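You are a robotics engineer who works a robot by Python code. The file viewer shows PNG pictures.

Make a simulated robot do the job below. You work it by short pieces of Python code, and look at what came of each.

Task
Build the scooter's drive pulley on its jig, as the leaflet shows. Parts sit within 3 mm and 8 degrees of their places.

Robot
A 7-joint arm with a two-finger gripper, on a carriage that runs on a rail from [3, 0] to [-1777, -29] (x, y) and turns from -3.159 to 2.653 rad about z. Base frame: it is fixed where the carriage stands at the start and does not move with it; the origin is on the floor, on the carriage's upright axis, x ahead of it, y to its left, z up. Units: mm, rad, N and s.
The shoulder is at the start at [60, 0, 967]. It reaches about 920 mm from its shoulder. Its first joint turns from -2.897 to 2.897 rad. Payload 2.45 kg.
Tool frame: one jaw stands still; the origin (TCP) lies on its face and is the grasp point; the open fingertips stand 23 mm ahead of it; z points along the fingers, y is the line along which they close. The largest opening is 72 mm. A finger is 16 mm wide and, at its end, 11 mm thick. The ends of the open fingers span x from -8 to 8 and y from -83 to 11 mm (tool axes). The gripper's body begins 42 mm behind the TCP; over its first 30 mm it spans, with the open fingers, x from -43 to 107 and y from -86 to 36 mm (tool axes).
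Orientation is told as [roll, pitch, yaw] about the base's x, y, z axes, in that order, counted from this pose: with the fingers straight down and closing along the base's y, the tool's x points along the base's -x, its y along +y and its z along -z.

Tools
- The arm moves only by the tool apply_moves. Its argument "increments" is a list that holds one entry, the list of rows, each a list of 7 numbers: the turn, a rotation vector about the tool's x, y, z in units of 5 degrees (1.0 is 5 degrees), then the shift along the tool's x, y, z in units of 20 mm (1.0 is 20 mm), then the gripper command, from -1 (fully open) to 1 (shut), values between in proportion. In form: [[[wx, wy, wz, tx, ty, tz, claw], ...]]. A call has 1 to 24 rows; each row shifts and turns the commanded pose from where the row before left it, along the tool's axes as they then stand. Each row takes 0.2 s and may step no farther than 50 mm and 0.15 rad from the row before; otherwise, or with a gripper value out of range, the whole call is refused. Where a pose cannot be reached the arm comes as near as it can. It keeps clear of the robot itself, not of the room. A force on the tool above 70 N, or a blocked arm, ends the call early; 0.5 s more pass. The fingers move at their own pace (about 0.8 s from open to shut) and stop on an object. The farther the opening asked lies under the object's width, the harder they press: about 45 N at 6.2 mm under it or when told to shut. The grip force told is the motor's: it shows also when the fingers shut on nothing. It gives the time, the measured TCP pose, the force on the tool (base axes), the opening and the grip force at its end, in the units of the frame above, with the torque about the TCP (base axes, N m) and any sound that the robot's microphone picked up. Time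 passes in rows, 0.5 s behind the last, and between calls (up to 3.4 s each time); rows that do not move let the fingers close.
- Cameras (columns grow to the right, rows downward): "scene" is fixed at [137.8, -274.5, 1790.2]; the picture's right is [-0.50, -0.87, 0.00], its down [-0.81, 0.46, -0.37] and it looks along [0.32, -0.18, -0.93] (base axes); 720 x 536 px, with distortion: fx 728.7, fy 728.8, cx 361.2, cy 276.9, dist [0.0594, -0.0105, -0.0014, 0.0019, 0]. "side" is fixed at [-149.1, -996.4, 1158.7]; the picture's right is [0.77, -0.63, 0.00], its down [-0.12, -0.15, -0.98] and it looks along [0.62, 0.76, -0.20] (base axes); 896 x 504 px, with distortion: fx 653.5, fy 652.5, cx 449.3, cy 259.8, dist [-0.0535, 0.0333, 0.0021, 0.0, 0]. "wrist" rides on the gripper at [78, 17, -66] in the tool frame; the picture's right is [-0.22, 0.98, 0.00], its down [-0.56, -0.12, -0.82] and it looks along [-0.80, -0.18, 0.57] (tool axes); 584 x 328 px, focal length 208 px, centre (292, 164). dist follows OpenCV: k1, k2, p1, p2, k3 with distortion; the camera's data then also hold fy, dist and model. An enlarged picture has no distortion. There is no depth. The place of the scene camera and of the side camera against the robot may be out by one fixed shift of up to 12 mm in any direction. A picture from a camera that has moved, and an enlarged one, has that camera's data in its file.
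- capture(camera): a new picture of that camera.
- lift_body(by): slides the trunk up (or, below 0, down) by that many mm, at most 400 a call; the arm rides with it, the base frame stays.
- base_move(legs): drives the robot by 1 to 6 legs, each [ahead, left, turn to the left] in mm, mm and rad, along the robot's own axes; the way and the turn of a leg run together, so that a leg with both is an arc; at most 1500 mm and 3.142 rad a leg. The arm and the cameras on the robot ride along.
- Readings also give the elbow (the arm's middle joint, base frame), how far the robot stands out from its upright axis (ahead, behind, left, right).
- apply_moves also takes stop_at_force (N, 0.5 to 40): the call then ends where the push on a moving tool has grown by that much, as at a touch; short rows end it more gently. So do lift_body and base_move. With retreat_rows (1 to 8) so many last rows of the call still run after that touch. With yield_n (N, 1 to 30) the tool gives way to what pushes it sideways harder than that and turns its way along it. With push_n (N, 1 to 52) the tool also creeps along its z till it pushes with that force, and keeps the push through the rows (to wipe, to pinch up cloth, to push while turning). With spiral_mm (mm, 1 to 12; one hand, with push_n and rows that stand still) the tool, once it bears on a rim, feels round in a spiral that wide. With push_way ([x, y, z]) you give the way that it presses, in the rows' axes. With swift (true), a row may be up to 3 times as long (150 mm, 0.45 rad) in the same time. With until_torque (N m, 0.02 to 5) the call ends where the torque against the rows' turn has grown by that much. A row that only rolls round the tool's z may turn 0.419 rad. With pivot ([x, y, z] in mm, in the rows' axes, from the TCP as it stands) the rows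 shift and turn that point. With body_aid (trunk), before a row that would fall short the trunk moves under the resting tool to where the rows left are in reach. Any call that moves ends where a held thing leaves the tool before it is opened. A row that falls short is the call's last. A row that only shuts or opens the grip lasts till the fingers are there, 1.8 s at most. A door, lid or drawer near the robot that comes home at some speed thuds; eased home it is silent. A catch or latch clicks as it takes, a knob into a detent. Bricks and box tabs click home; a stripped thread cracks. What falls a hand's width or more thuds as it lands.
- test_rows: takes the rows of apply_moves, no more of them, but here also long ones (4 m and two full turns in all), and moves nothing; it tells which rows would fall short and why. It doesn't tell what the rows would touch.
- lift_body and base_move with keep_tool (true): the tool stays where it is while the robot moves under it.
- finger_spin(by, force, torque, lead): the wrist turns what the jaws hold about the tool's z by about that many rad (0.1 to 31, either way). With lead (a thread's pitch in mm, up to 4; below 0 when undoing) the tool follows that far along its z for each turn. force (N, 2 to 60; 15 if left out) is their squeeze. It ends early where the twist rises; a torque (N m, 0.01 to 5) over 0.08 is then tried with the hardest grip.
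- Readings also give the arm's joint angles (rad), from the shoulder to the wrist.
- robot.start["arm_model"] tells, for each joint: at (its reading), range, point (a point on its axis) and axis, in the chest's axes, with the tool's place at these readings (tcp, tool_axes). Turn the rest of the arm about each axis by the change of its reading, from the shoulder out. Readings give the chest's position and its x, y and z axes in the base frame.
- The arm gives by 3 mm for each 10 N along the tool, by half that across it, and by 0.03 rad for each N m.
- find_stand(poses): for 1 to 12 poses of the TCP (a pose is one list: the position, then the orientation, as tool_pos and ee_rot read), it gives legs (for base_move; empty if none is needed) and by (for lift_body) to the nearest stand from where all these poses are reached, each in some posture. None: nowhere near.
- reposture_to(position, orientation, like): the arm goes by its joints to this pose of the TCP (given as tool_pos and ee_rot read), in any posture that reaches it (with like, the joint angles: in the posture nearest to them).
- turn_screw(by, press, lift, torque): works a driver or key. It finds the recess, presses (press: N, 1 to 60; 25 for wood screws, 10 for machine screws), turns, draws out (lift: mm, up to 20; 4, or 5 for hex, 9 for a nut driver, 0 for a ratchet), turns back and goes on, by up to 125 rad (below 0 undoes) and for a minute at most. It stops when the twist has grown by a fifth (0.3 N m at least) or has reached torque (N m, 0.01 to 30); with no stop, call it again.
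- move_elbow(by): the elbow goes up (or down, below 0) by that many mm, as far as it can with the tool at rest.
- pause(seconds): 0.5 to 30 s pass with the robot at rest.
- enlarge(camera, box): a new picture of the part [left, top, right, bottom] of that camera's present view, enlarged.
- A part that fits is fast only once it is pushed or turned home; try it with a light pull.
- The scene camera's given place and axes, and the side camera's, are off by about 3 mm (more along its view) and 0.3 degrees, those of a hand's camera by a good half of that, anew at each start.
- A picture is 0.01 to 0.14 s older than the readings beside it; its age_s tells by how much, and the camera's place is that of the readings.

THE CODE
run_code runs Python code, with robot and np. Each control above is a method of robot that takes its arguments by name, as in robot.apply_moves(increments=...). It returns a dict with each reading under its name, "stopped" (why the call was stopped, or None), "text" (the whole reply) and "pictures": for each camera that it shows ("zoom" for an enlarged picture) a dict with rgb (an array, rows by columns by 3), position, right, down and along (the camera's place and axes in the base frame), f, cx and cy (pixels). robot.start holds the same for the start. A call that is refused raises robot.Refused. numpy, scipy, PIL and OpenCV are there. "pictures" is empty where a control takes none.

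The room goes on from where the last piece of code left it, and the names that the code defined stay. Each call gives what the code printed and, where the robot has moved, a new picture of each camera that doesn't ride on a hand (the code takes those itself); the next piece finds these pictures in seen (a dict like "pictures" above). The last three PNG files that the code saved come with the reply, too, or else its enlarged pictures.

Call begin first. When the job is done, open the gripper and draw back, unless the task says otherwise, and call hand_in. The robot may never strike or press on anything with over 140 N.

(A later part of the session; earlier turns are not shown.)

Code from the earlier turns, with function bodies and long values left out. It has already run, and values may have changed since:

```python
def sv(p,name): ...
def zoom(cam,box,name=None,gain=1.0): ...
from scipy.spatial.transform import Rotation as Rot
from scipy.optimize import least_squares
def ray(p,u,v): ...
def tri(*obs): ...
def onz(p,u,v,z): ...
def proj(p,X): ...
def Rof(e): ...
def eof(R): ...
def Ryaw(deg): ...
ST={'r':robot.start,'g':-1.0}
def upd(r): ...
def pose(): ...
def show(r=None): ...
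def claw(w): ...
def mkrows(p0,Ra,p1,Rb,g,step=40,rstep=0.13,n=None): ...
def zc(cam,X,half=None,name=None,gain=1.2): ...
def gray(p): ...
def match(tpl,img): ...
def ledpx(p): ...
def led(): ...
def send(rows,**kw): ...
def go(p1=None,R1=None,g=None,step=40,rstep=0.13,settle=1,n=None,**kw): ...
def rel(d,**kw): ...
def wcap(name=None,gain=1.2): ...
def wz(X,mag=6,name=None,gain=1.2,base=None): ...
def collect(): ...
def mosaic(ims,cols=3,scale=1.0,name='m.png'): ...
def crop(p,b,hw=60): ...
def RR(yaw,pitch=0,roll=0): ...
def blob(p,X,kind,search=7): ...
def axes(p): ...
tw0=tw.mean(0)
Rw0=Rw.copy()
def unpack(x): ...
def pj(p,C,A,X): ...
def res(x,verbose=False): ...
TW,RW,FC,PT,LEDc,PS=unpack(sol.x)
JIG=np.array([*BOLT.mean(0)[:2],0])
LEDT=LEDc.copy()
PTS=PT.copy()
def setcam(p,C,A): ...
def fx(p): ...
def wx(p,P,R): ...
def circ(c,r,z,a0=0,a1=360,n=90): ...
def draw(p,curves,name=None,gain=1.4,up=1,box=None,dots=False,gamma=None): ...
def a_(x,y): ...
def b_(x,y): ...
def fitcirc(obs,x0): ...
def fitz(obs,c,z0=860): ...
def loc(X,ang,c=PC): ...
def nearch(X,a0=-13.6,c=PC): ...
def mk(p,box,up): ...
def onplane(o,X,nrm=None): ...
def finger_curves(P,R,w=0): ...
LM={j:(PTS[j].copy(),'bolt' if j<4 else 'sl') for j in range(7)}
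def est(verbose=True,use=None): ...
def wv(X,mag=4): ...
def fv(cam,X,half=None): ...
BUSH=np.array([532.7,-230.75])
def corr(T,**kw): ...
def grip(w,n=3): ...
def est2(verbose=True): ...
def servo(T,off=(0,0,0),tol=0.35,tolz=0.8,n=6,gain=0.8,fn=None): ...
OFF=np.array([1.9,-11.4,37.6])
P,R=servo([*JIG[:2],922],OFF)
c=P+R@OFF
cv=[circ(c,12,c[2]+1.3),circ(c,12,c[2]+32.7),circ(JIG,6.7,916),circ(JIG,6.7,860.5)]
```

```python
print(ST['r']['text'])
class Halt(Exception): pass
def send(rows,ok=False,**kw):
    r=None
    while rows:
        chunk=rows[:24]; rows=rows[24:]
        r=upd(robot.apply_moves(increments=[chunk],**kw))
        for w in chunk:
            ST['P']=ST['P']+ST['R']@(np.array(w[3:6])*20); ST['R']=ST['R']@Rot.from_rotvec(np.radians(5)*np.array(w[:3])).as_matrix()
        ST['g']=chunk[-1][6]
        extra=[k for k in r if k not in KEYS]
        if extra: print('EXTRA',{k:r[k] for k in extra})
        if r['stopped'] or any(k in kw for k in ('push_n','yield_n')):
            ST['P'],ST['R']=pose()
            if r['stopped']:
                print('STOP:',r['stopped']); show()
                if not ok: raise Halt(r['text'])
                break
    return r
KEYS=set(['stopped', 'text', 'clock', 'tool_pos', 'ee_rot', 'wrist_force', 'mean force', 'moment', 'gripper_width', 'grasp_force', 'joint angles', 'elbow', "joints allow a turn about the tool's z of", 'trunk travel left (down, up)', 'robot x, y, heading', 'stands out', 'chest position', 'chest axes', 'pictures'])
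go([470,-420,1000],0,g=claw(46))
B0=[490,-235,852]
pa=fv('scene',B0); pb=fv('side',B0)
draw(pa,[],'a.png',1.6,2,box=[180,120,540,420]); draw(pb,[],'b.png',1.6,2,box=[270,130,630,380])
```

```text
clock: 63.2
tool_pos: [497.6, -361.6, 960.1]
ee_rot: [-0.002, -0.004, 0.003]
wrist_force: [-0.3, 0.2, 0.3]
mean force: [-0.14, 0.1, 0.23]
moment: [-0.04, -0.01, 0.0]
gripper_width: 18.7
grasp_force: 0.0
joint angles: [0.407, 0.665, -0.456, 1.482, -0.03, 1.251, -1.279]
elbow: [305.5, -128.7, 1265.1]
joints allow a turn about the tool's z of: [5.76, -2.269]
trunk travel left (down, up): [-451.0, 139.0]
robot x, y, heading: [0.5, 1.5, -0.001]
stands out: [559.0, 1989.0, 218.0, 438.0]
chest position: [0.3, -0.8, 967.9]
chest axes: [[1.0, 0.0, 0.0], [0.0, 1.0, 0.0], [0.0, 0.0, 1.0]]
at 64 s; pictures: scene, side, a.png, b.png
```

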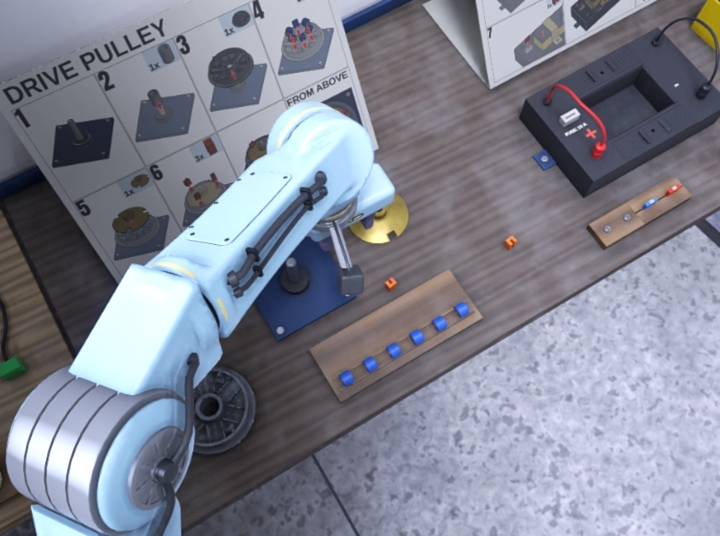

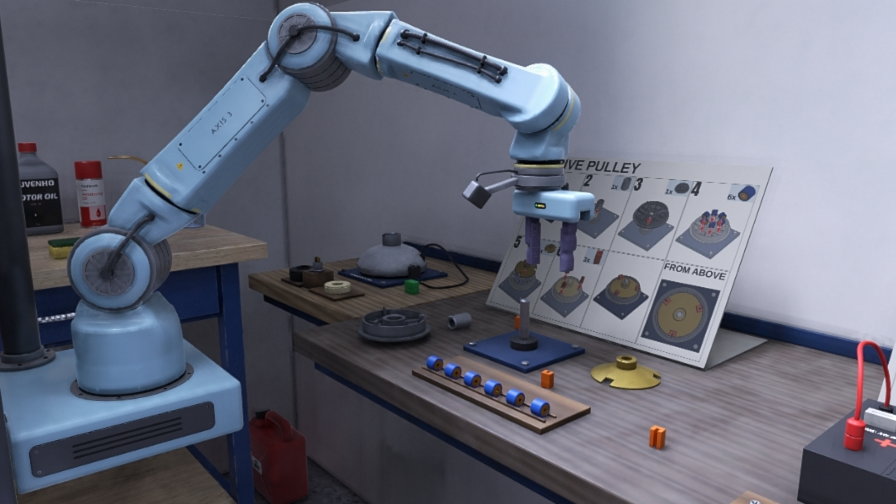

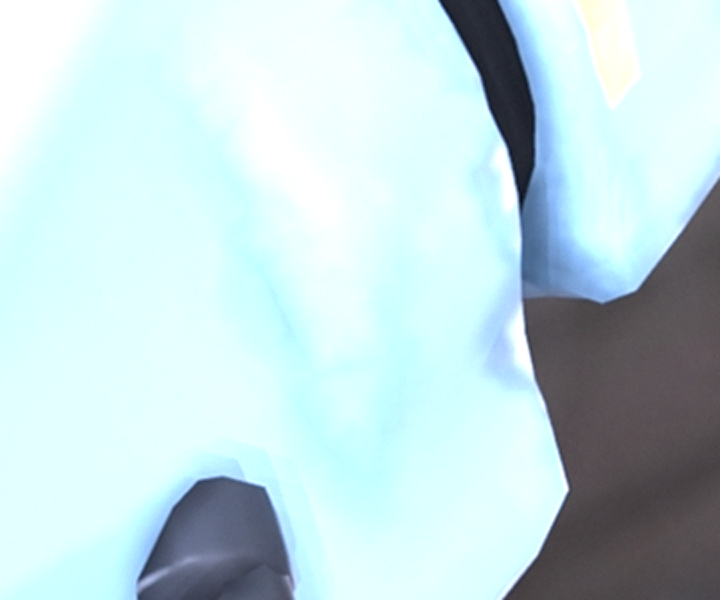

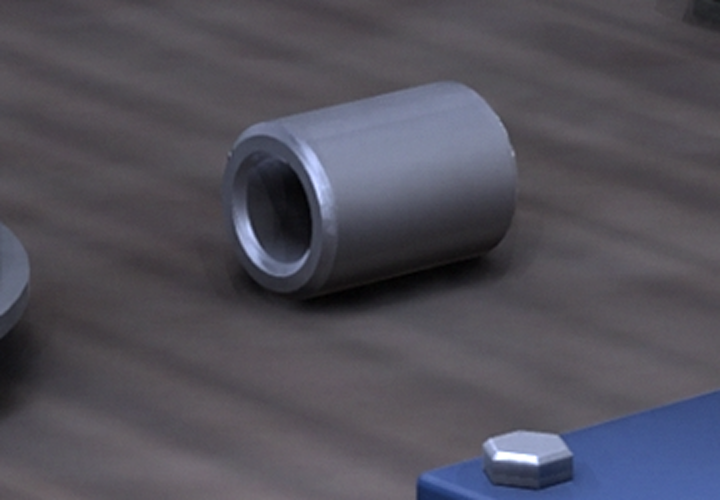

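```python
go([460,-215,1000],0); go([455,-205,950],0,settle=2); P,R=est()
w1=wv(B0,5); pa=fv('scene',B0)
go([520,-235,1000],-60); go([535,-245,960],-160,settle=2); P,R=est()
w2=wv(B0,5); pa2=fv('scene',B0)
mosaic([draw(w1,[],gain=1.6),draw(w2,[],gain=1.8)],2,1,'a.png'); draw(pa2,[],'b.png',1.6,2,box=[180,120,540,420])
```

```text
est [ 454.09 -204.53  948.96] [-0.03 -0.17  0.08] sd [0.11 0.1  0.14] true-cmd [-0.91  0.47 -1.04] [(0, [-0.06, -0.09]), (5, [-0.08, -0.04]), ('scene', [0.12, 0.1]), ('side', [-0.09, 0.0])]
est [ 534.96 -243.73  959.26] [  -0.02   -0.13 -160.22] sd [0.22 0.28 0.48] true-cmd [-0.04  1.27 -0.74] [(3, [0.0, -0.01])]
at 72 s; pictures: scene, side, a.png, b.png
```

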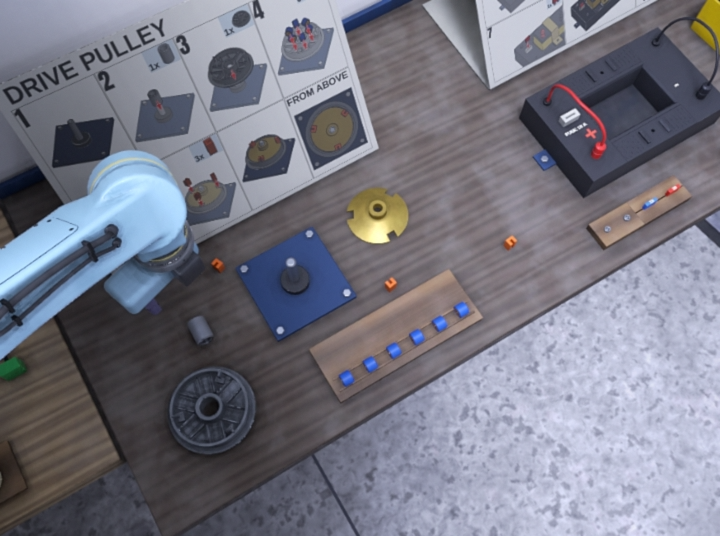

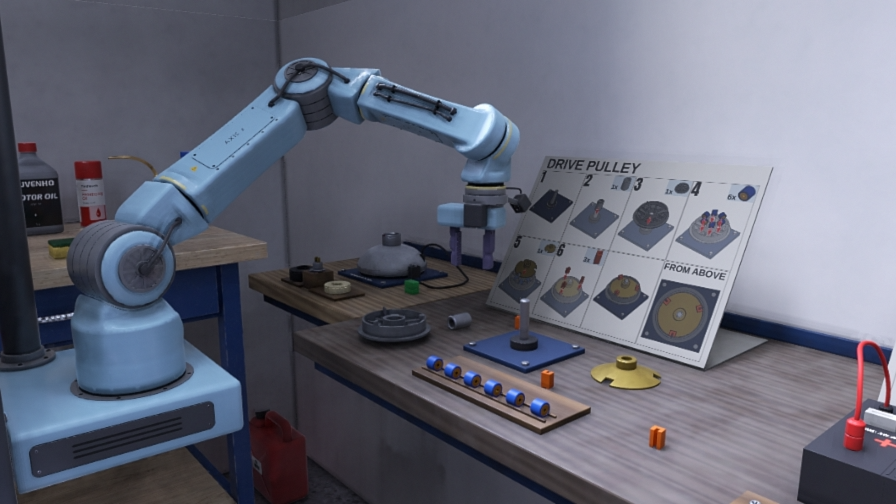

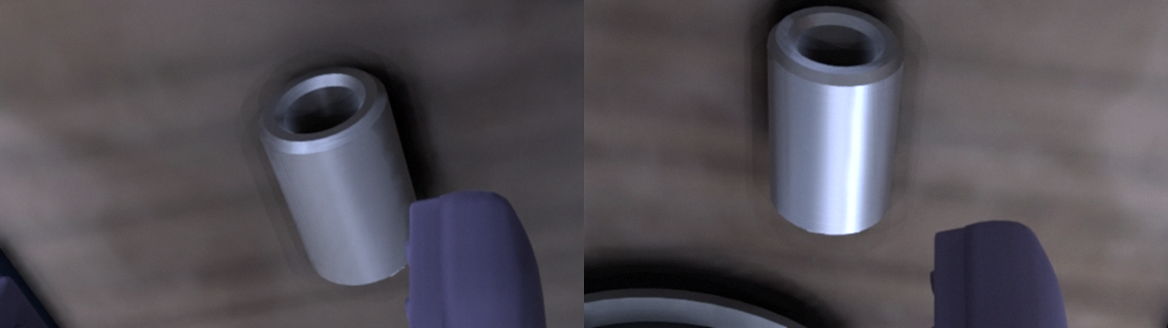

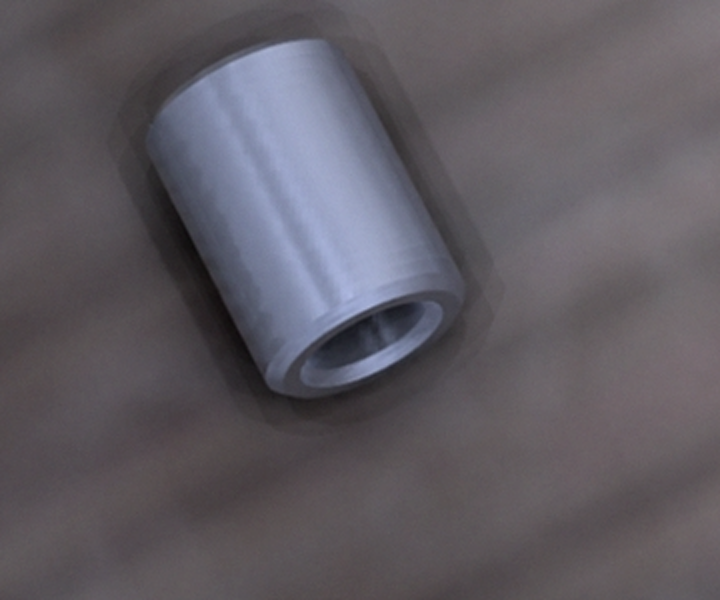

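```python
def ring(c,ax,r,n=72):
    ax=np.array(ax,float); ax/=np.linalg.norm(ax); e1=np.cross(ax,[0,0,1.] if abs(ax[2])<0.9 else [1.,0,0]); e1/=np.linalg.norm(e1); e2=np.cross(ax,e1)
    a=np.linspace(0,2*np.pi,n); return np.array(c)+r*(np.outer(np.cos(a),e1)+np.outer(np.sin(a),e2))
def sil(p,c,ax,r,h0,h1,n=12):
    ax=np.array(ax,float)/np.linalg.norm(ax); v=p['position']-c; v-=ax*(v@ax); D=np.linalg.norm(v); v/=D; s=np.cross(ax,v); k=r/D
    return [np.array([c+r*(k*v+sg*np.sqrt(1-k*k)*s)+ax*h for h in np.linspace(h0,h1,n)]) for sg in (1,-1)]
def bushcv(p,c,ax): 
    ax=np.array(ax,float); return [ring(c+ax*15.7,ax,12),ring(c-ax*15.7,ax,12),ring(c-ax*17,ax,8.4),ring(c+ax*17,ax,8.4)]+sil(p,c,ax,12,-15.7,15.7)
a=mk(pa2,[180,120],2); b=mk(pb,[270,130],2)
E,e=tri(a(372,345),b(272,213)); print(E,e)
l0,l1,r0,r1=[onz(*a(*q),852.5) for q in [(147,137),(266,381),(340,50),(463,290)]]
d=(l0-l1)+(r0-r1); psi=np.degrees(np.arctan2(d[1],d[0])); ax=d/np.linalg.norm(d); BC=E+17*ax; BC[2]=852.5; print(psi,BC)
mosaic([draw(p,bushcv(p,BC,ax)) for p in (w1,w2)]+[draw(pa2,bushcv(pa2,BC,ax),box=[180,120,540,420],up=1.3),draw(pb,bushcv(pb,BC,ax),box=[270,130,630,380],up=1.5)],2,1,'a.png')
def test(seq):
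    P,R=ST['P'],ST['R']; rows=[]
    for T,Rn in seq:
        rows+=mkrows(P,R,np.array(T,float),Rn,ST['g'],n=3); P,R=np.array(T,float),Rn
    print(robot.test_rows(increments=[rows])['text'])
go([500,-235,990],-80); go([495,-225,960],0)
test([([495,-225,868],Ryaw(0)),([495,-225,868],Ryaw(55)),([495,-225,920],RR(55,48)),([495,-225,865],RR(55,48)),([495,-225,960],RR(20,0)),([490,-360,960],RR(-25,-42)),([490,-360,895],RR(-25,-42))])
```

```text
[ 479.75 -228.2   852.95] [0.15, 0.15]
-0.989321927065556 [ 496.75 -228.5   852.5 ]
every row is in reach
at 78 s; pictures: scene, side, a.png
```

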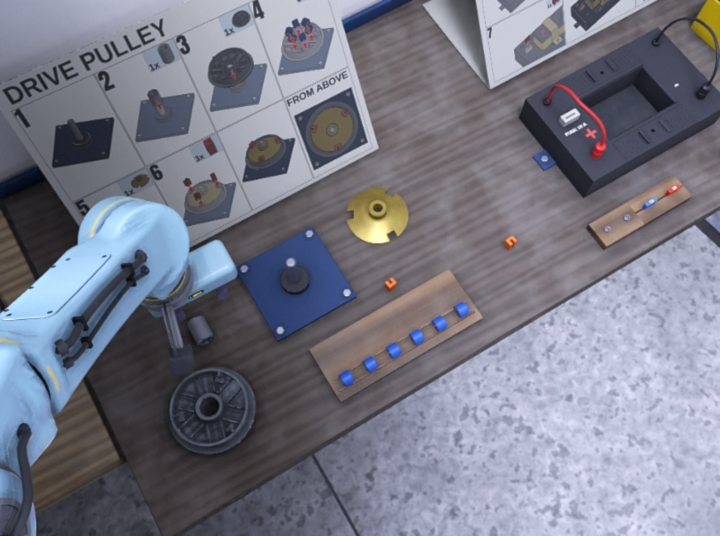

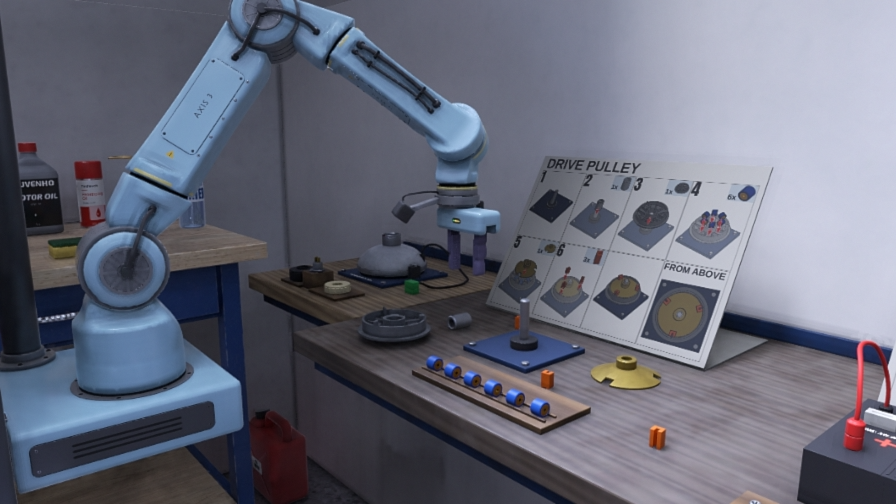

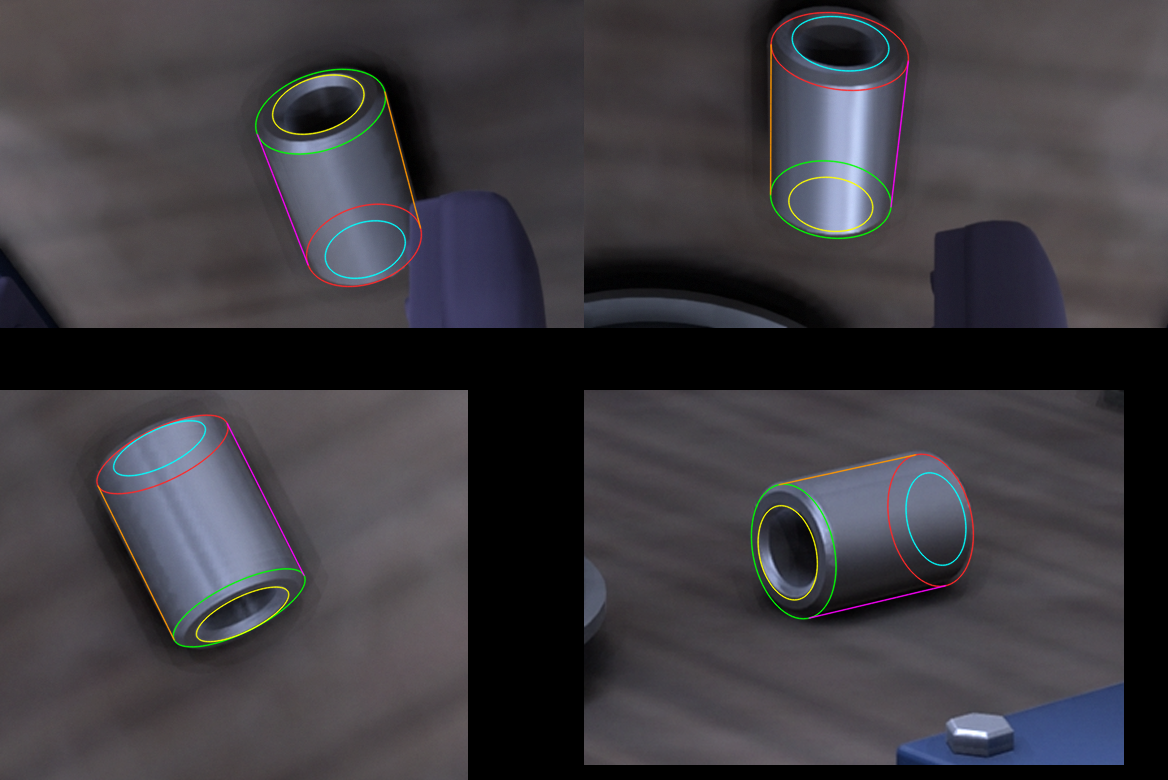

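```python
BC[2]=852.7
R=Ryaw(-1); T=BC-R@np.array([0,-12.8,15.3]); print(T)
go(T+[0,0,30],R,g=claw(40),step=20)
go(T+[0,0,12],step=5)
P,R=servo(T+[0,0,12],tol=0.6,fn=est2)
rel([0,0,-12],step=3,stop_at_force=8); P,R=est2(); show()
send([[0,0,0,0,0,0,1]]*2); show()
rel([0,0,6],step=3); show()
P,R=est2()
OFF=np.array([0,-11.3,15.3])
c=P+R@OFF
draw(wv(c,4),bushcv(wv(c,4),c,R[:,0]),'a.png',up=1.5)
```

```text
[ 496.97 -215.7   868.  ]
servo 3 err [-0.28  0.48  0.14] rot [ 0.27 -0.02 -0.93] true-cmd [-0.11  0.94 -0.56]
est [ 497.53 -216.29  867.88] [ 0.28 -0.03 -0.92] sd [0.09 0.13 0.17] true-cmd [ 0.17  0.83 -0.55] [(0, [0.11, -0.14]), ('scene', [-0.26, 0.03]), ('side', [-0.01, 0.34])]
t 83.1 pos [ 496.7 -216.4  868.1] rot [ 0.17 -0.06 -0.92] F [0.5, 0.2, 0.1] M [-0.03, 0.0, 0.0] w 39.7 gf 0.0 stop None
t 84.1 pos [ 496.7 -216.5  868. ] rot [ 0.17 -0.06 -0.92] F [0.4, -0.5, 0.2] M [0.0, -0.03, -0.04] w 22.2 gf 44.7 stop None
t 85.0 pos [ 496.9 -215.8  873.9] rot [ 0.23 -0.06 -0.8 ] F [0.3, -1.0, -0.8] M [-0.02, 0.05, 0.0] w 22.2 gf 44.3 stop None
est [ 497.13 -215.07  873.77] [ 0.25 -0.05 -0.87] sd [0.09 0.11 0.15] true-cmd [-0.23  2.05 -0.65] [(0, [0.04, -0.15]), ('scene', [-0.02, 0.1]), ('side', [-0.06, 0.21])]
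at 85 s; pictures: scene, side, a.png
```

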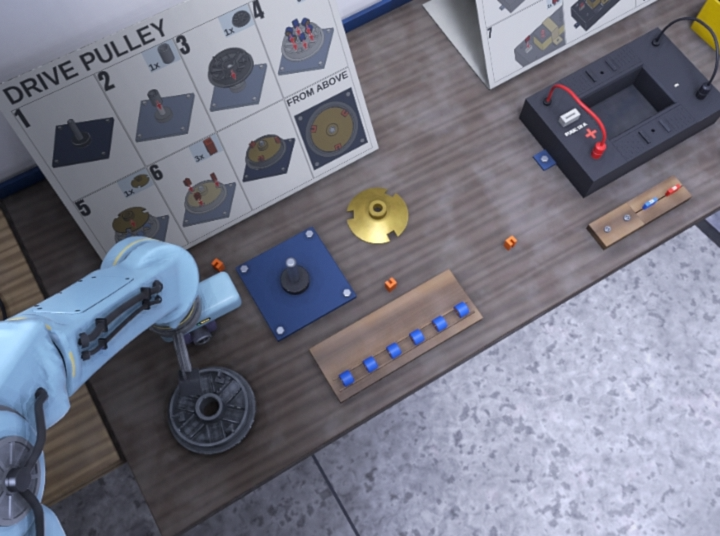

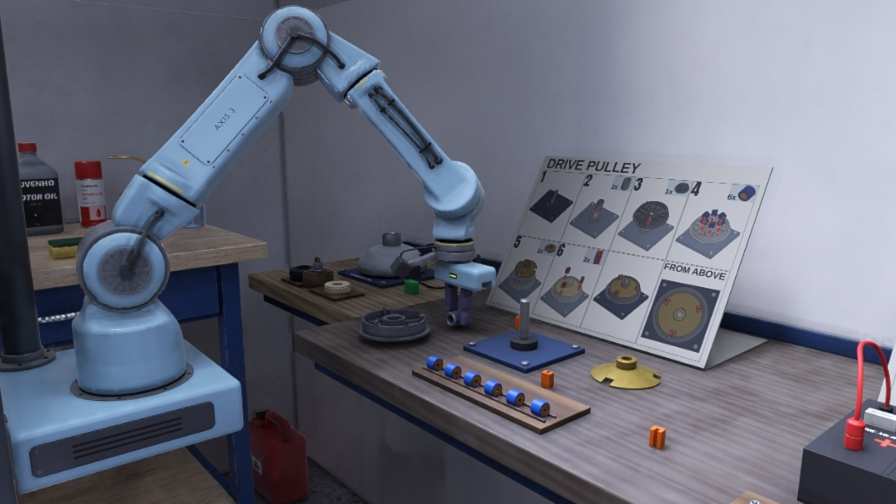

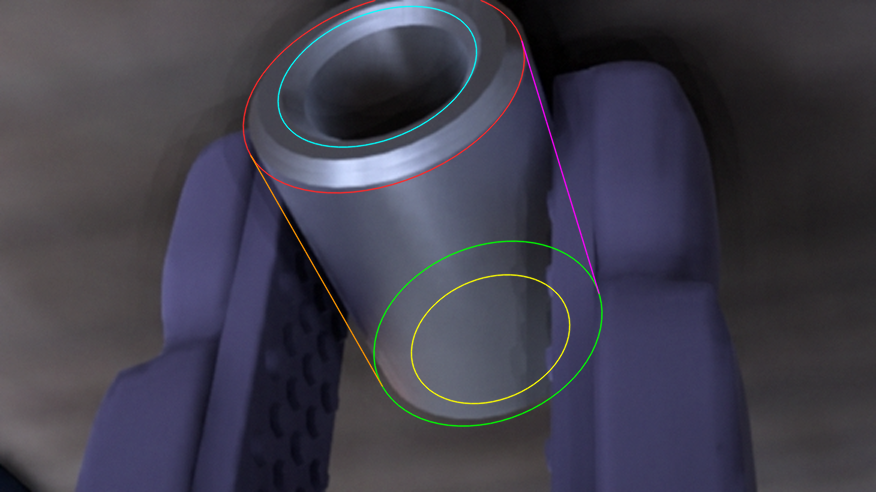

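```python
OFF=np.array([0.3,-11.1,15.3])
def goabout(X,R1,off,**kw):
    """move so that tool point off goes straight to X while turning to R1"""
    off=np.array(off,float); R1=Ryaw(R1) if np.isscalar(R1) else R1
    step=kw.pop('step',20); rstep=kw.pop('rstep',0.08); g=kw.pop('g',ST['g']); settle=kw.pop('settle',1)
    P,R=ST['P'],ST['R']; X0=P+R@off; X=X0 if X is None else np.array(X,float); rv=Rot.from_matrix(R.T@R1).as_rotvec()
    n=int(max(1,np.ceil(np.linalg.norm(X-X0)/step),np.ceil(np.linalg.norm(rv)/rstep))); rows=[]; Ra=R
    for i in range(1,n+1):
        Rn=Ra@Rot.from_rotvec(rv*i/n).as_matrix(); Pn=X0+(X-X0)*i/n-Rn@off
        rows+=mkrows(P,R,Pn,Rn,g,n=1); P,R=Pn,Rn
    return send(rows+[[0,0,0,0,0,0,g]]*settle,**kw)
goabout(None,55,OFF); show()
P,R=est2()
rel([0,0,-4],step=2)
r=rel([0,0,-4],step=0.7,stop_at_force=3,ok=True); show(); P,R=est2()
```

```text
t 88.0 pos [ 487. -220.  874.] rot [ 0.11 -0.17 54.89] F [0.5, -0.2, -0.9] M [-0.01, 0.01, -0.02] w 22.2 gf 45.0 stop None
est [ 488.8  -220.24  874.54] [ 0.06 -0.13 54.93] sd [0.42 0.47 0.2 ] true-cmd [0.86 1.37 0.11] [('side', [-0.08, 0.06])]
EXTRA {'stopped in row 6': "the force on the tool changed by as much as was asked; the commanded pose now lies on the row's line, as far along as the tool got"}
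STOP: stopped in row 6: the force on the tool changed by as much as was asked; the commanded pose now lies on the row's line, as far along as the tool got
t 90.4 pos [ 488.3 -222.2  866.6] rot [ 0.11 -0.06 54.77] F [0.1, 0.3, -0.3] M [-0.01, 0.04, -0.02] w 22.2 gf 44.5 stop stopped in row 6: the force on the tool changed by as much as was asked; the commanded pose now lies on the row's line, as far along as the tool got
t 90.4 pos [ 488.3 -222.2  866.6] rot [ 0.11 -0.06 54.77] F [0.1, 0.3, -0.3] M [-0.01, 0.04, -0.02] w 22.2 gf 44.5 stop stopped in row 6: the force on the tool changed by as much as was asked; the commanded pose now lies on the row's line, as far along as the tool got
est [ 489.66 -220.69  867.96] [ 0.08 -0.11 54.75] sd [0.49 0.57 0.23] true-cmd [1.36 1.51 1.36] [('side', [-0.01, 0.08])]
at 90 s; pictures: scene, side, 488_zoom.png, 489_zoom.png, 490_zoom.png
```

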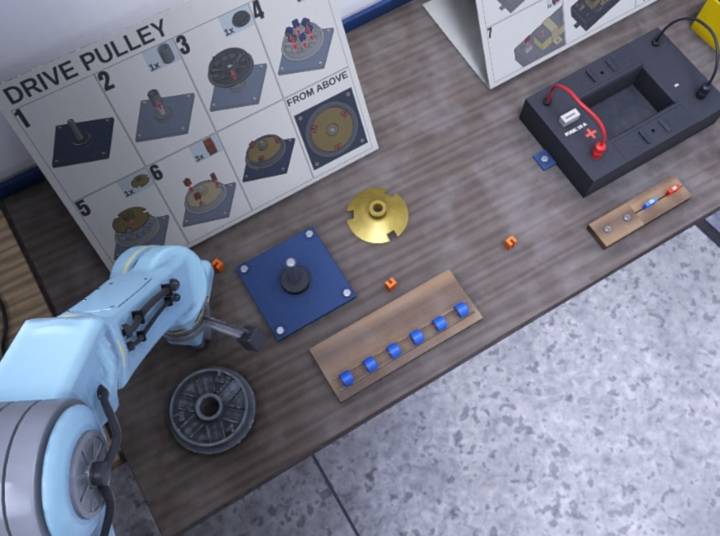

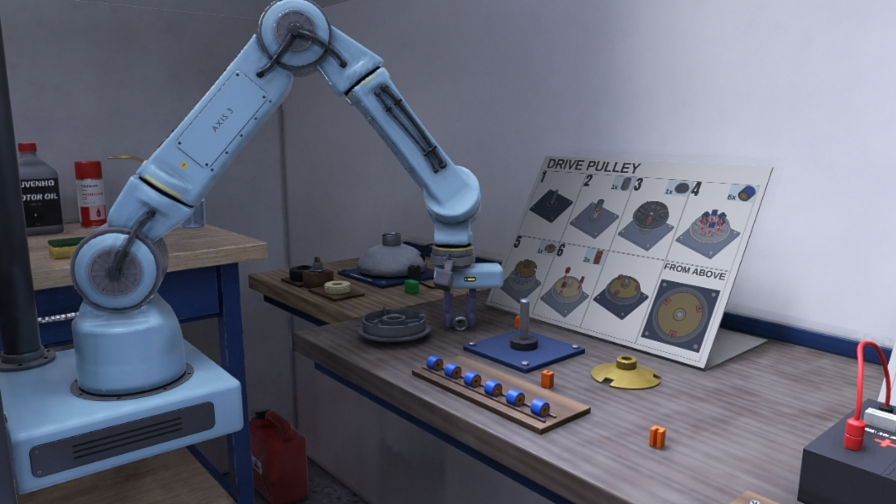

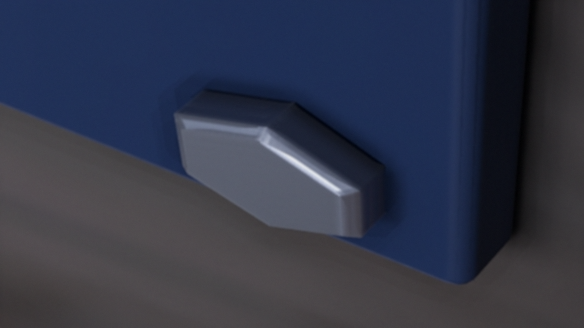

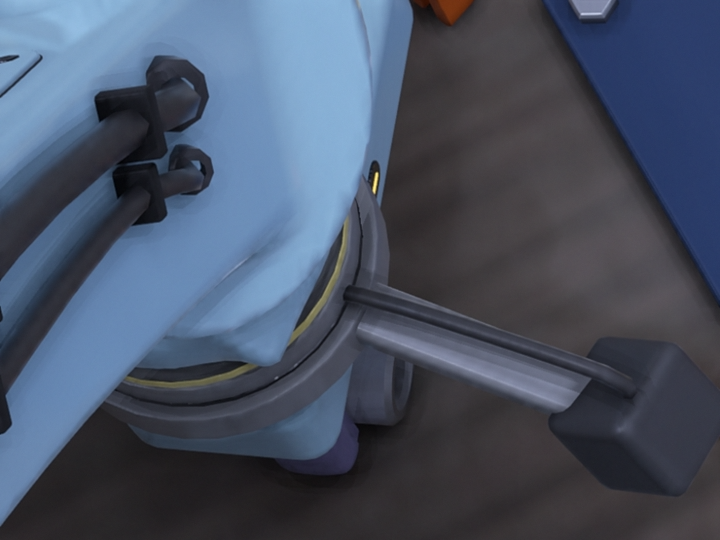

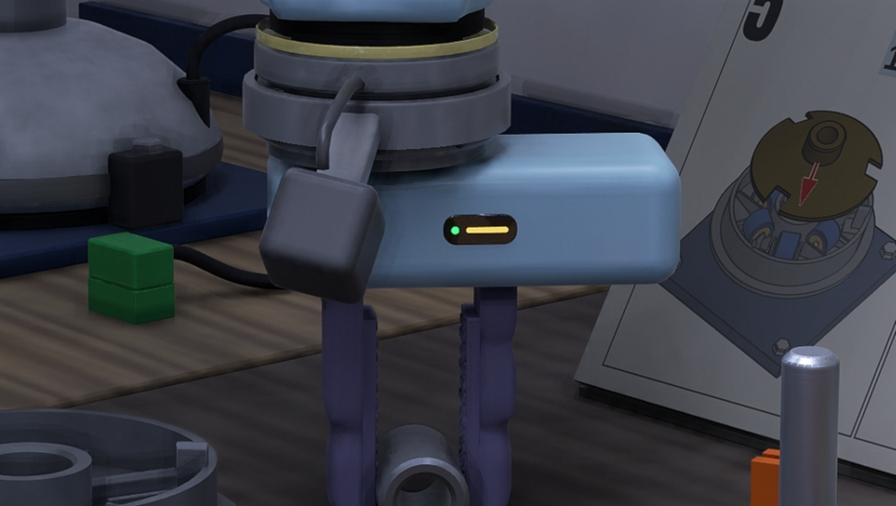

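```python
ST['R']=Ryaw(55); ST['P']=ST['E'][0]-np.array([0.8,1.2,-0.3])
P,R=ST['E']; BC=P+R@OFF; BC[2]=852.7; ax=-R[:,0]; ax[2]=0; ax/=np.linalg.norm(ax); print(BC,ax)
send([[0,0,0,0,0,0,claw(29)]]*2); show()
G=np.array([0,-12.8,18.])
rel(R@np.array([0,1.7,0])+[0,0,4]+3*ax,step=2); show()
goabout(None,RR(55,25),G,rstep=0.06); show()
P,R=est2()
print('grip pt',P+R@G,'want',BC+3*ax)
p1=wv(BC,4); p2=fv('side',BC)
draw(p1,bushcv(p1,BC,ax),'a.png',up=1.5); draw(p2,bushcv(p2,BC,ax),'b.png')
```

```text
[ 498.55 -227.3   852.7 ] [0.58 0.82 0.  ]
t 91.2 pos [ 488.2 -222.2  866.6] rot [ 0.11 -0.06 54.77] F [-0.2, 0.6, -0.3] M [0.01, 0.01, 0.04] w 29.4 gf 0.1 stop None
t 92.2 pos [ 489.3 -216.8  871.2] rot [ 0.11  0.06 54.77] F [0.4, 0.6, -0.4] M [0.01, -0.02, -0.01] w 29.4 gf 0.0 stop None
t 94.1 pos [ 493.3 -210.4  869.4] rot [ 0.11 24.64 54.83] F [0.2, 0.6, 0.0] M [0.02, 0.01, 0.01] w 29.4 gf 0.0 stop None
est [ 493.38 -211.11  869.72] [ 0.2  24.6  54.86] sd [0.13 0.12 0.21] true-cmd [-0.19  1.12 -0.86] [(3, [0.21, -0.03]), ('scene', [-0.38, 0.21]), ('side', [-0.05, 0.48])]
grip pt [ 499.47 -224.58  853.31] want [ 500.28 -224.85  852.7 ]
at 94 s; pictures: scene, side, a.png, b.png
```

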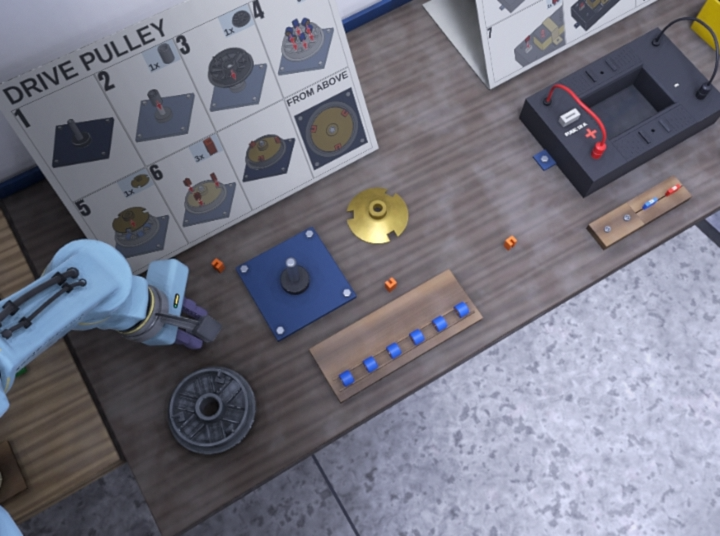

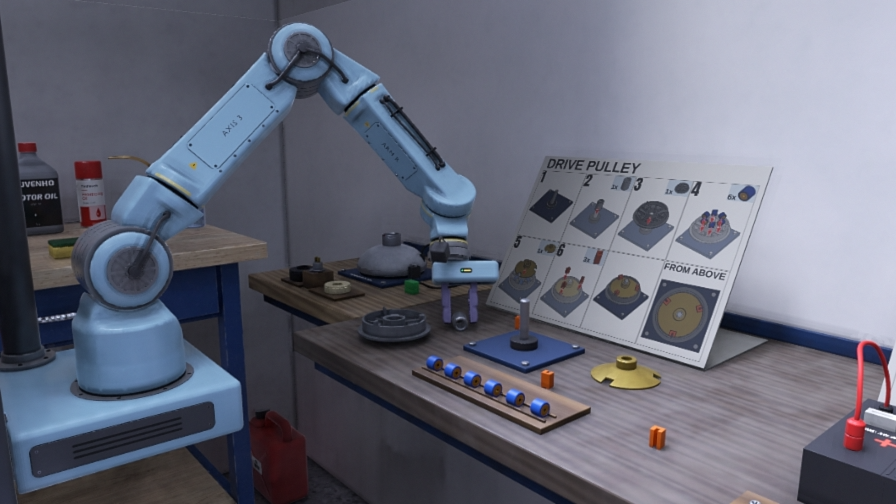

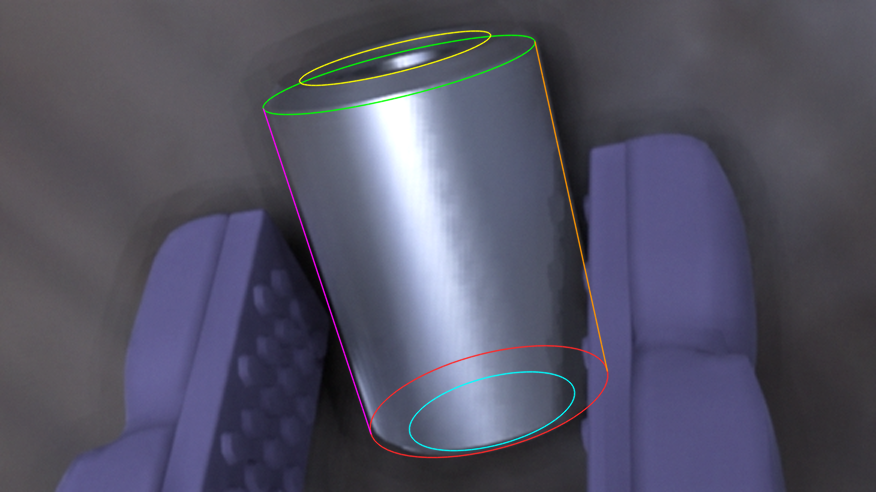

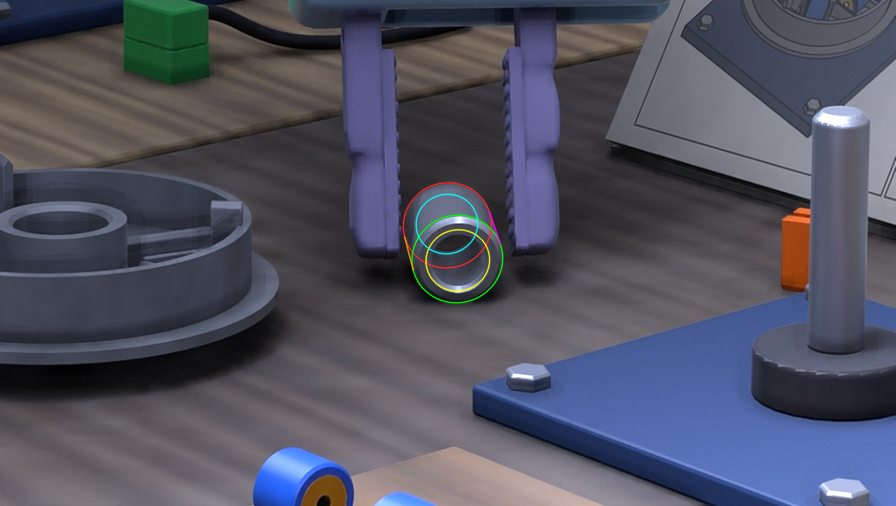

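```python
goabout(None,RR(55,48),G,rstep=0.05,stop_at_force=10); show()
P,R=est2()
e=BC+3*ax-(P+R@G); print(e)
rel(e*0.8,settle=2,stop_at_force=6); P,R=est2(); print(BC+3*ax-(P+R@G))
send([[0,0,0,0,0,0,1]]*2); show()
P,R=est2(); OFFC=R.T@(BC-P); OFFC[1]=-11.1; AXT=R.T@ax; AXT[1]=0; AXT/=np.linalg.norm(AXT); print(OFFC,AXT)
rel([0,0,10],step=3); show(); P,R=est2()
c=P+R@OFFC
p1=wv(c,3.5); p2=fv('side',c)
draw(p1,bushcv(p1,c,R@AXT),'a.png',up=1.5); draw(p2,bushcv(p2,c,R@AXT),'b.png')
```

```text
t 96.3 pos [ 496.3 -204.1  865.9] rot [-0.06 48.01 55.06] F [0.0, -0.7, -0.1] M [0.0, 0.0, 0.03] w 29.4 gf 0.0 stop None
est [ 496.25 -205.17  865.83] [ 0.2  47.98 55.17] sd [0.12 0.14 0.2 ] true-cmd [-0.62  2.34 -0.48] [(3, [0.22, -0.0]), ('scene', [-0.3, 0.19]), ('side', [-0.02, 0.48])]
[ 1.23 -1.41 -1.05]
est [ 497.63 -206.13  864.25] [ 0.24 47.97 55.18] sd [0.12 0.12 0.19] true-cmd [-0.24  2.5  -1.22] [(3, [0.16, 0.03]), ('scene', [-0.13, 0.23]), ('side', [0.03, 0.6])]
[-0.13 -0.45  0.54]
t 98.1 pos [ 496.3 -207.5  863.6] rot [-0.06 48.01 55.06] F [0.5, 0.0, 0.6] M [0.01, 0.02, -0.03] w 22.6 gf 44.5 stop None
est [ 497.65 -206.18  864.37] [ 0.18 47.97 55.17] sd [0.12 0.12 0.2 ] true-cmd [-0.21  2.45 -1.11] [(3, [0.19, 0.01]), ('scene', [-0.11, 0.27]), ('side', [0.02, 0.61])]
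[  2.6  -11.1   20.27] [-0.67  0.   -0.74]
t 99.2 pos [ 496.7 -207.2  875.3] rot [ 0.06 48.01 55.06] F [-0.2, -0.3, -1.3] M [0.02, -0.01, 0.04] w 22.6 gf 44.1 stop None
est [ 497.32 -206.17  874.93] [ 0.09 47.95 55.07] sd [0.11 0.11 0.14] true-cmd [-0.54  2.46 -0.54] [(3, [0.12, 0.04]), ('scene', [-0.16, 0.1]), ('side', [-0.0, 0.17])]
at 99 s; pictures: scene, side, a.png, b.png
```

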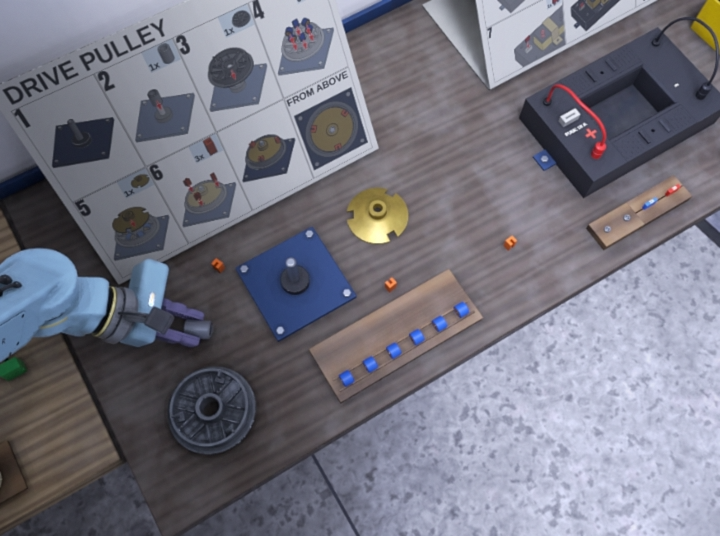

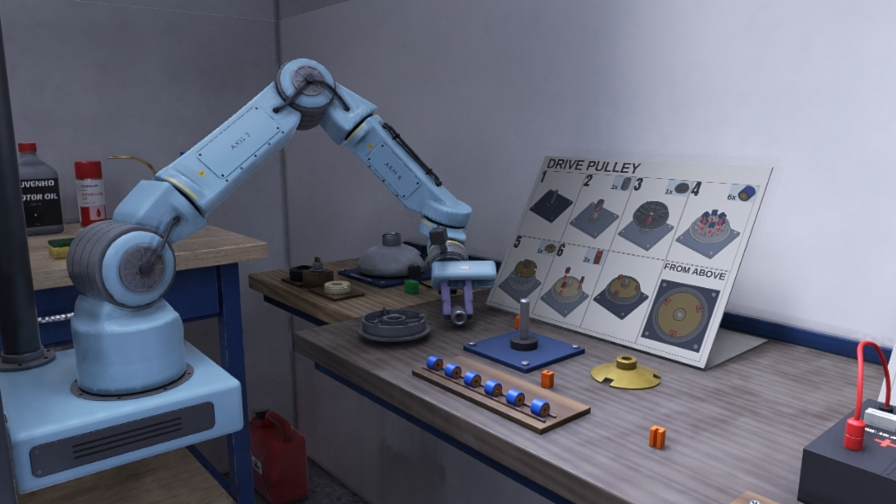

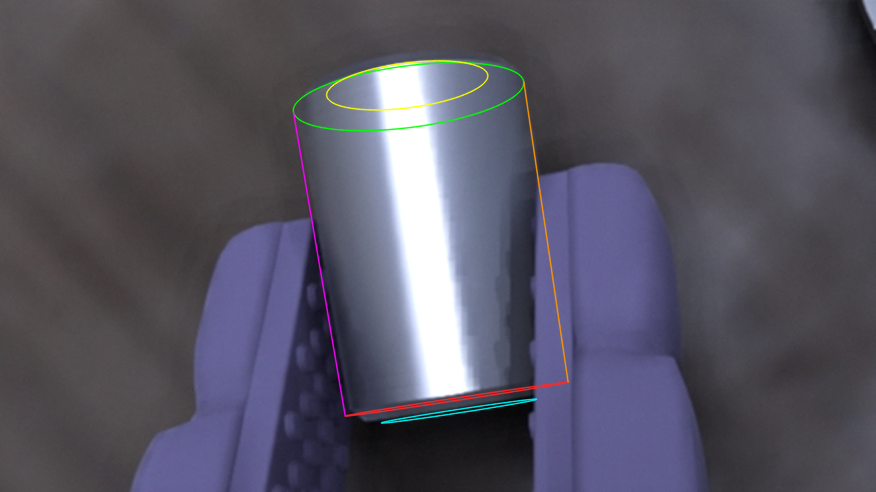

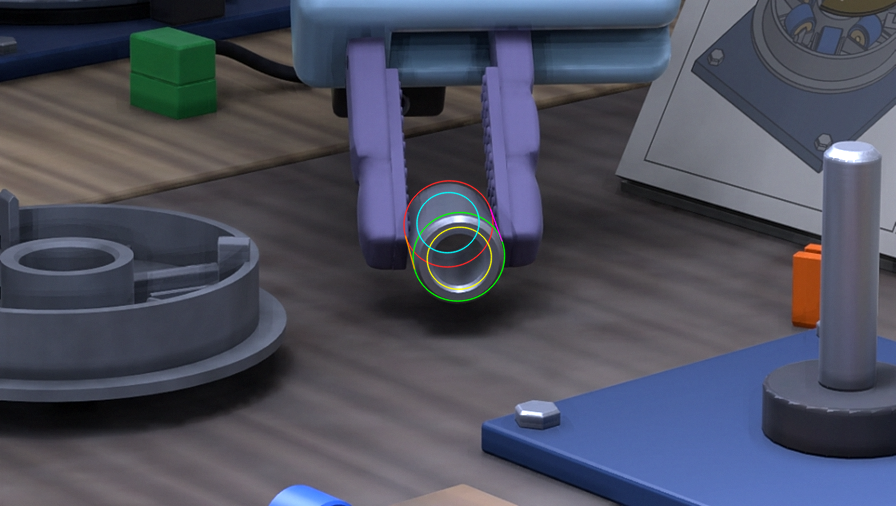

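```python
OFFC=OFFC+np.array([0.3,0,0.5])
c=ST['P']+ST['R']@OFFC
goabout([c[0],c[1]-10,885],RR(40,5),OFFC,step=6,rstep=0.06); show()
goabout([c[0],c[1]-25,890],RR(-25,0),OFFC,step=6,rstep=0.08); show()
goabout([c[0],c[1]-50,945],RR(-25,-42),OFFC,step=6,rstep=0.06); show()
goabout([*JIG[:2],945],RR(-25,-42),OFFC,step=10,settle=2); show(); print(ST['r']['joint angles'])
P,R=est2(); c=P+R@OFFC; print(c,R@AXT)
p1=wv(c-[0,0,10],2.5); p2=fv('side',c-[0,0,15])
shaftcv=lambda p:[circ(JIG,6.7,916)]+sil(p,JIG,[0,0,1],6.7,861,916)
draw(p1,bushcv(p1,c,R@AXT)+shaftcv(p1),'a.png',up=1.5); draw(p2,bushcv(p2,c,R@AXT)+shaftcv(p2),'b.png',up=2,box=[250,80,650,420])
```

```text
t 102.5 pos [ 494.5 -227.6  904.8] rot [-0.11  5.21 39.99] F [0.4, 0.3, -0.6] M [-0.01, -0.02, -0.01] w 22.6 gf 44.3 stop None
t 105.9 pos [ 504.  -243.3  911.3] rot [ -0.23  -0.11 -25.1 ] F [1.0, -0.2, -0.4] M [-0.03, 0.01, 0.0] w 22.6 gf 45.0 stop None
t 109.3 pos [ 490.2 -262.2  961.8] rot [  0.34 -42.17 -25.32] F [0.5, -0.3, -0.9] M [-0.01, -0.01, -0.01] w 22.6 gf 44.5 stop None
t 111.8 pos [ 489.5 -355.6  962.9] rot [  0.29 -42.   -25.32] F [0.5, 0.7, -0.8] M [0.0, 0.01, -0.03] w 22.6 gf 44.7 stop None
[1.152, 0.471, 0.504, 2.014, 0.857, 0.007, -1.194]
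est [ 489.91 -355.54  962.21] [  0.36 -42.03 -25.35] sd [0.56 0.53 0.61] true-cmd [-1.01  0.85 -0.16] []
[ 495.88 -370.5   944.79] [-0. -0.  1.]
at 112 s; pictures: scene, side, a.png, b.png
```

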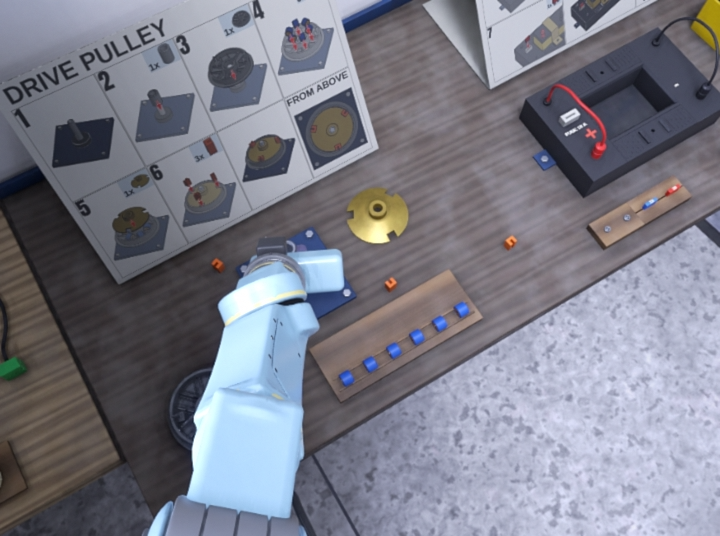

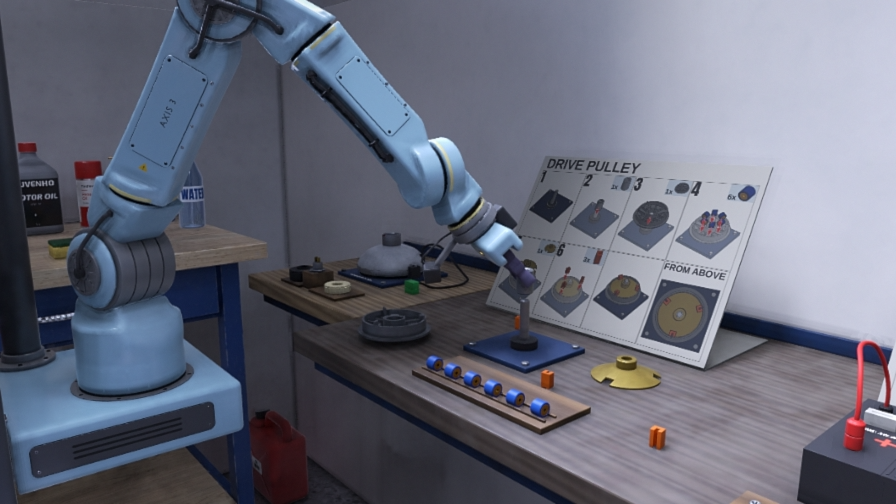

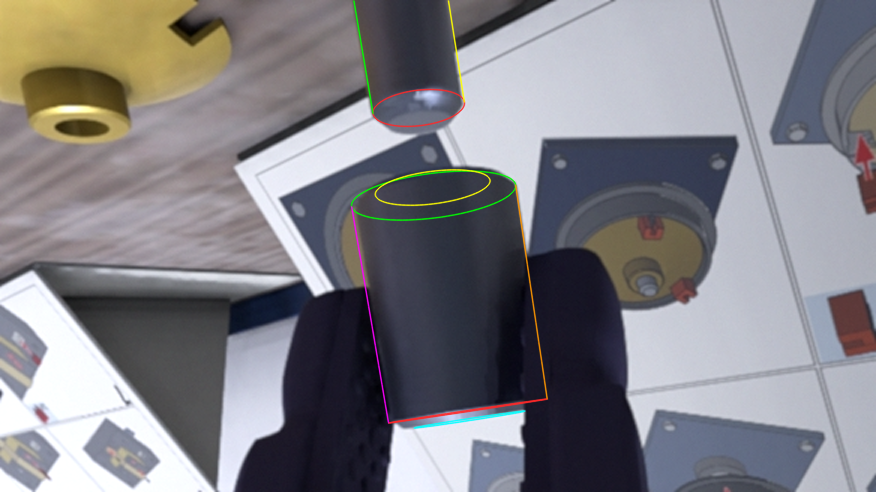

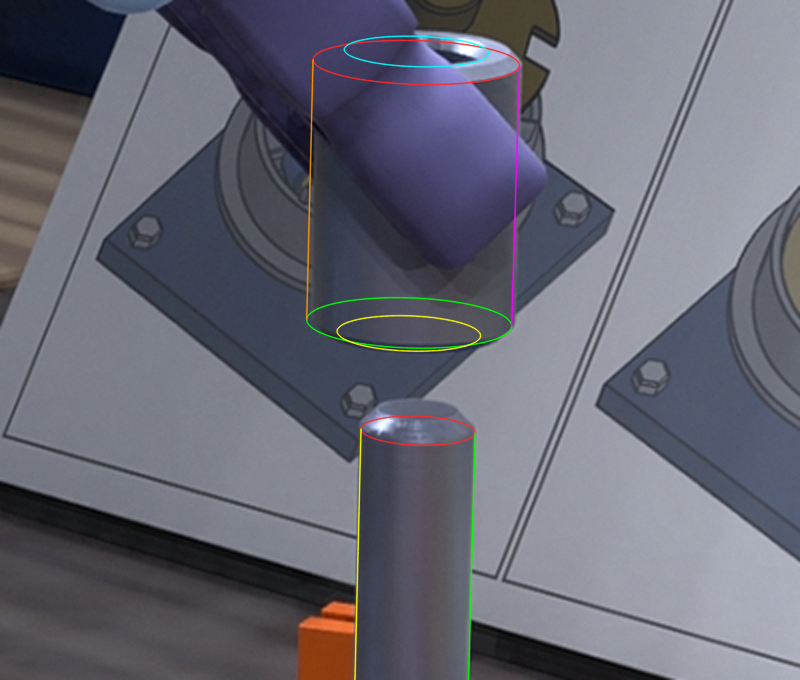

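```python
KEYS|={'stopped in row %d'%i for i in range(30)}
def down(dz,step=1.5,f=5,dxy=(0,0)):
    Pc,Rc=ST['P'].copy(),ST['R'].copy()
    r=rel([*dxy,-dz],step=step,stop_at_force=f,ok=True,settle=2)
    if r['stopped'] and 'left the tool' in r['stopped']: raise Halt(r['text'])
    if r['stopped'] and "row's line" in r['stopped']:
        ST['R']=Rc; z=r['tool_pos'][2]; k=np.clip((Pc[2]-z)/dz,0,1); ST['P']=Pc+k*np.array([*dxy,-dz])
    print('mean F',r.get('mean force')); show(); return r
rel([0.8,-0.75,-6],step=2,settle=2)
P,R=est2(); c=P+R@OFFC; print(c)
p1=wv(c-[0,0,10],2.5); p2=fv('side',c-[0,0,15])
draw(p1,bushcv(p1,c,R@AXT)+shaftcv(p1),'a.png',up=1.5); draw(p2,bushcv(p2,c,R@AXT)+shaftcv(p2),'b.png',up=2,box=[250,80,650,420])
```

```text
est [ 490.76 -355.71  956.33] [  0.33 -42.05 -25.42] sd [0.54 0.7  0.61] true-cmd [-0.96  1.43 -0.04] []
[ 496.7  -370.69  938.92]
at 113 s; pictures: scene, side, a.png, b.png
```

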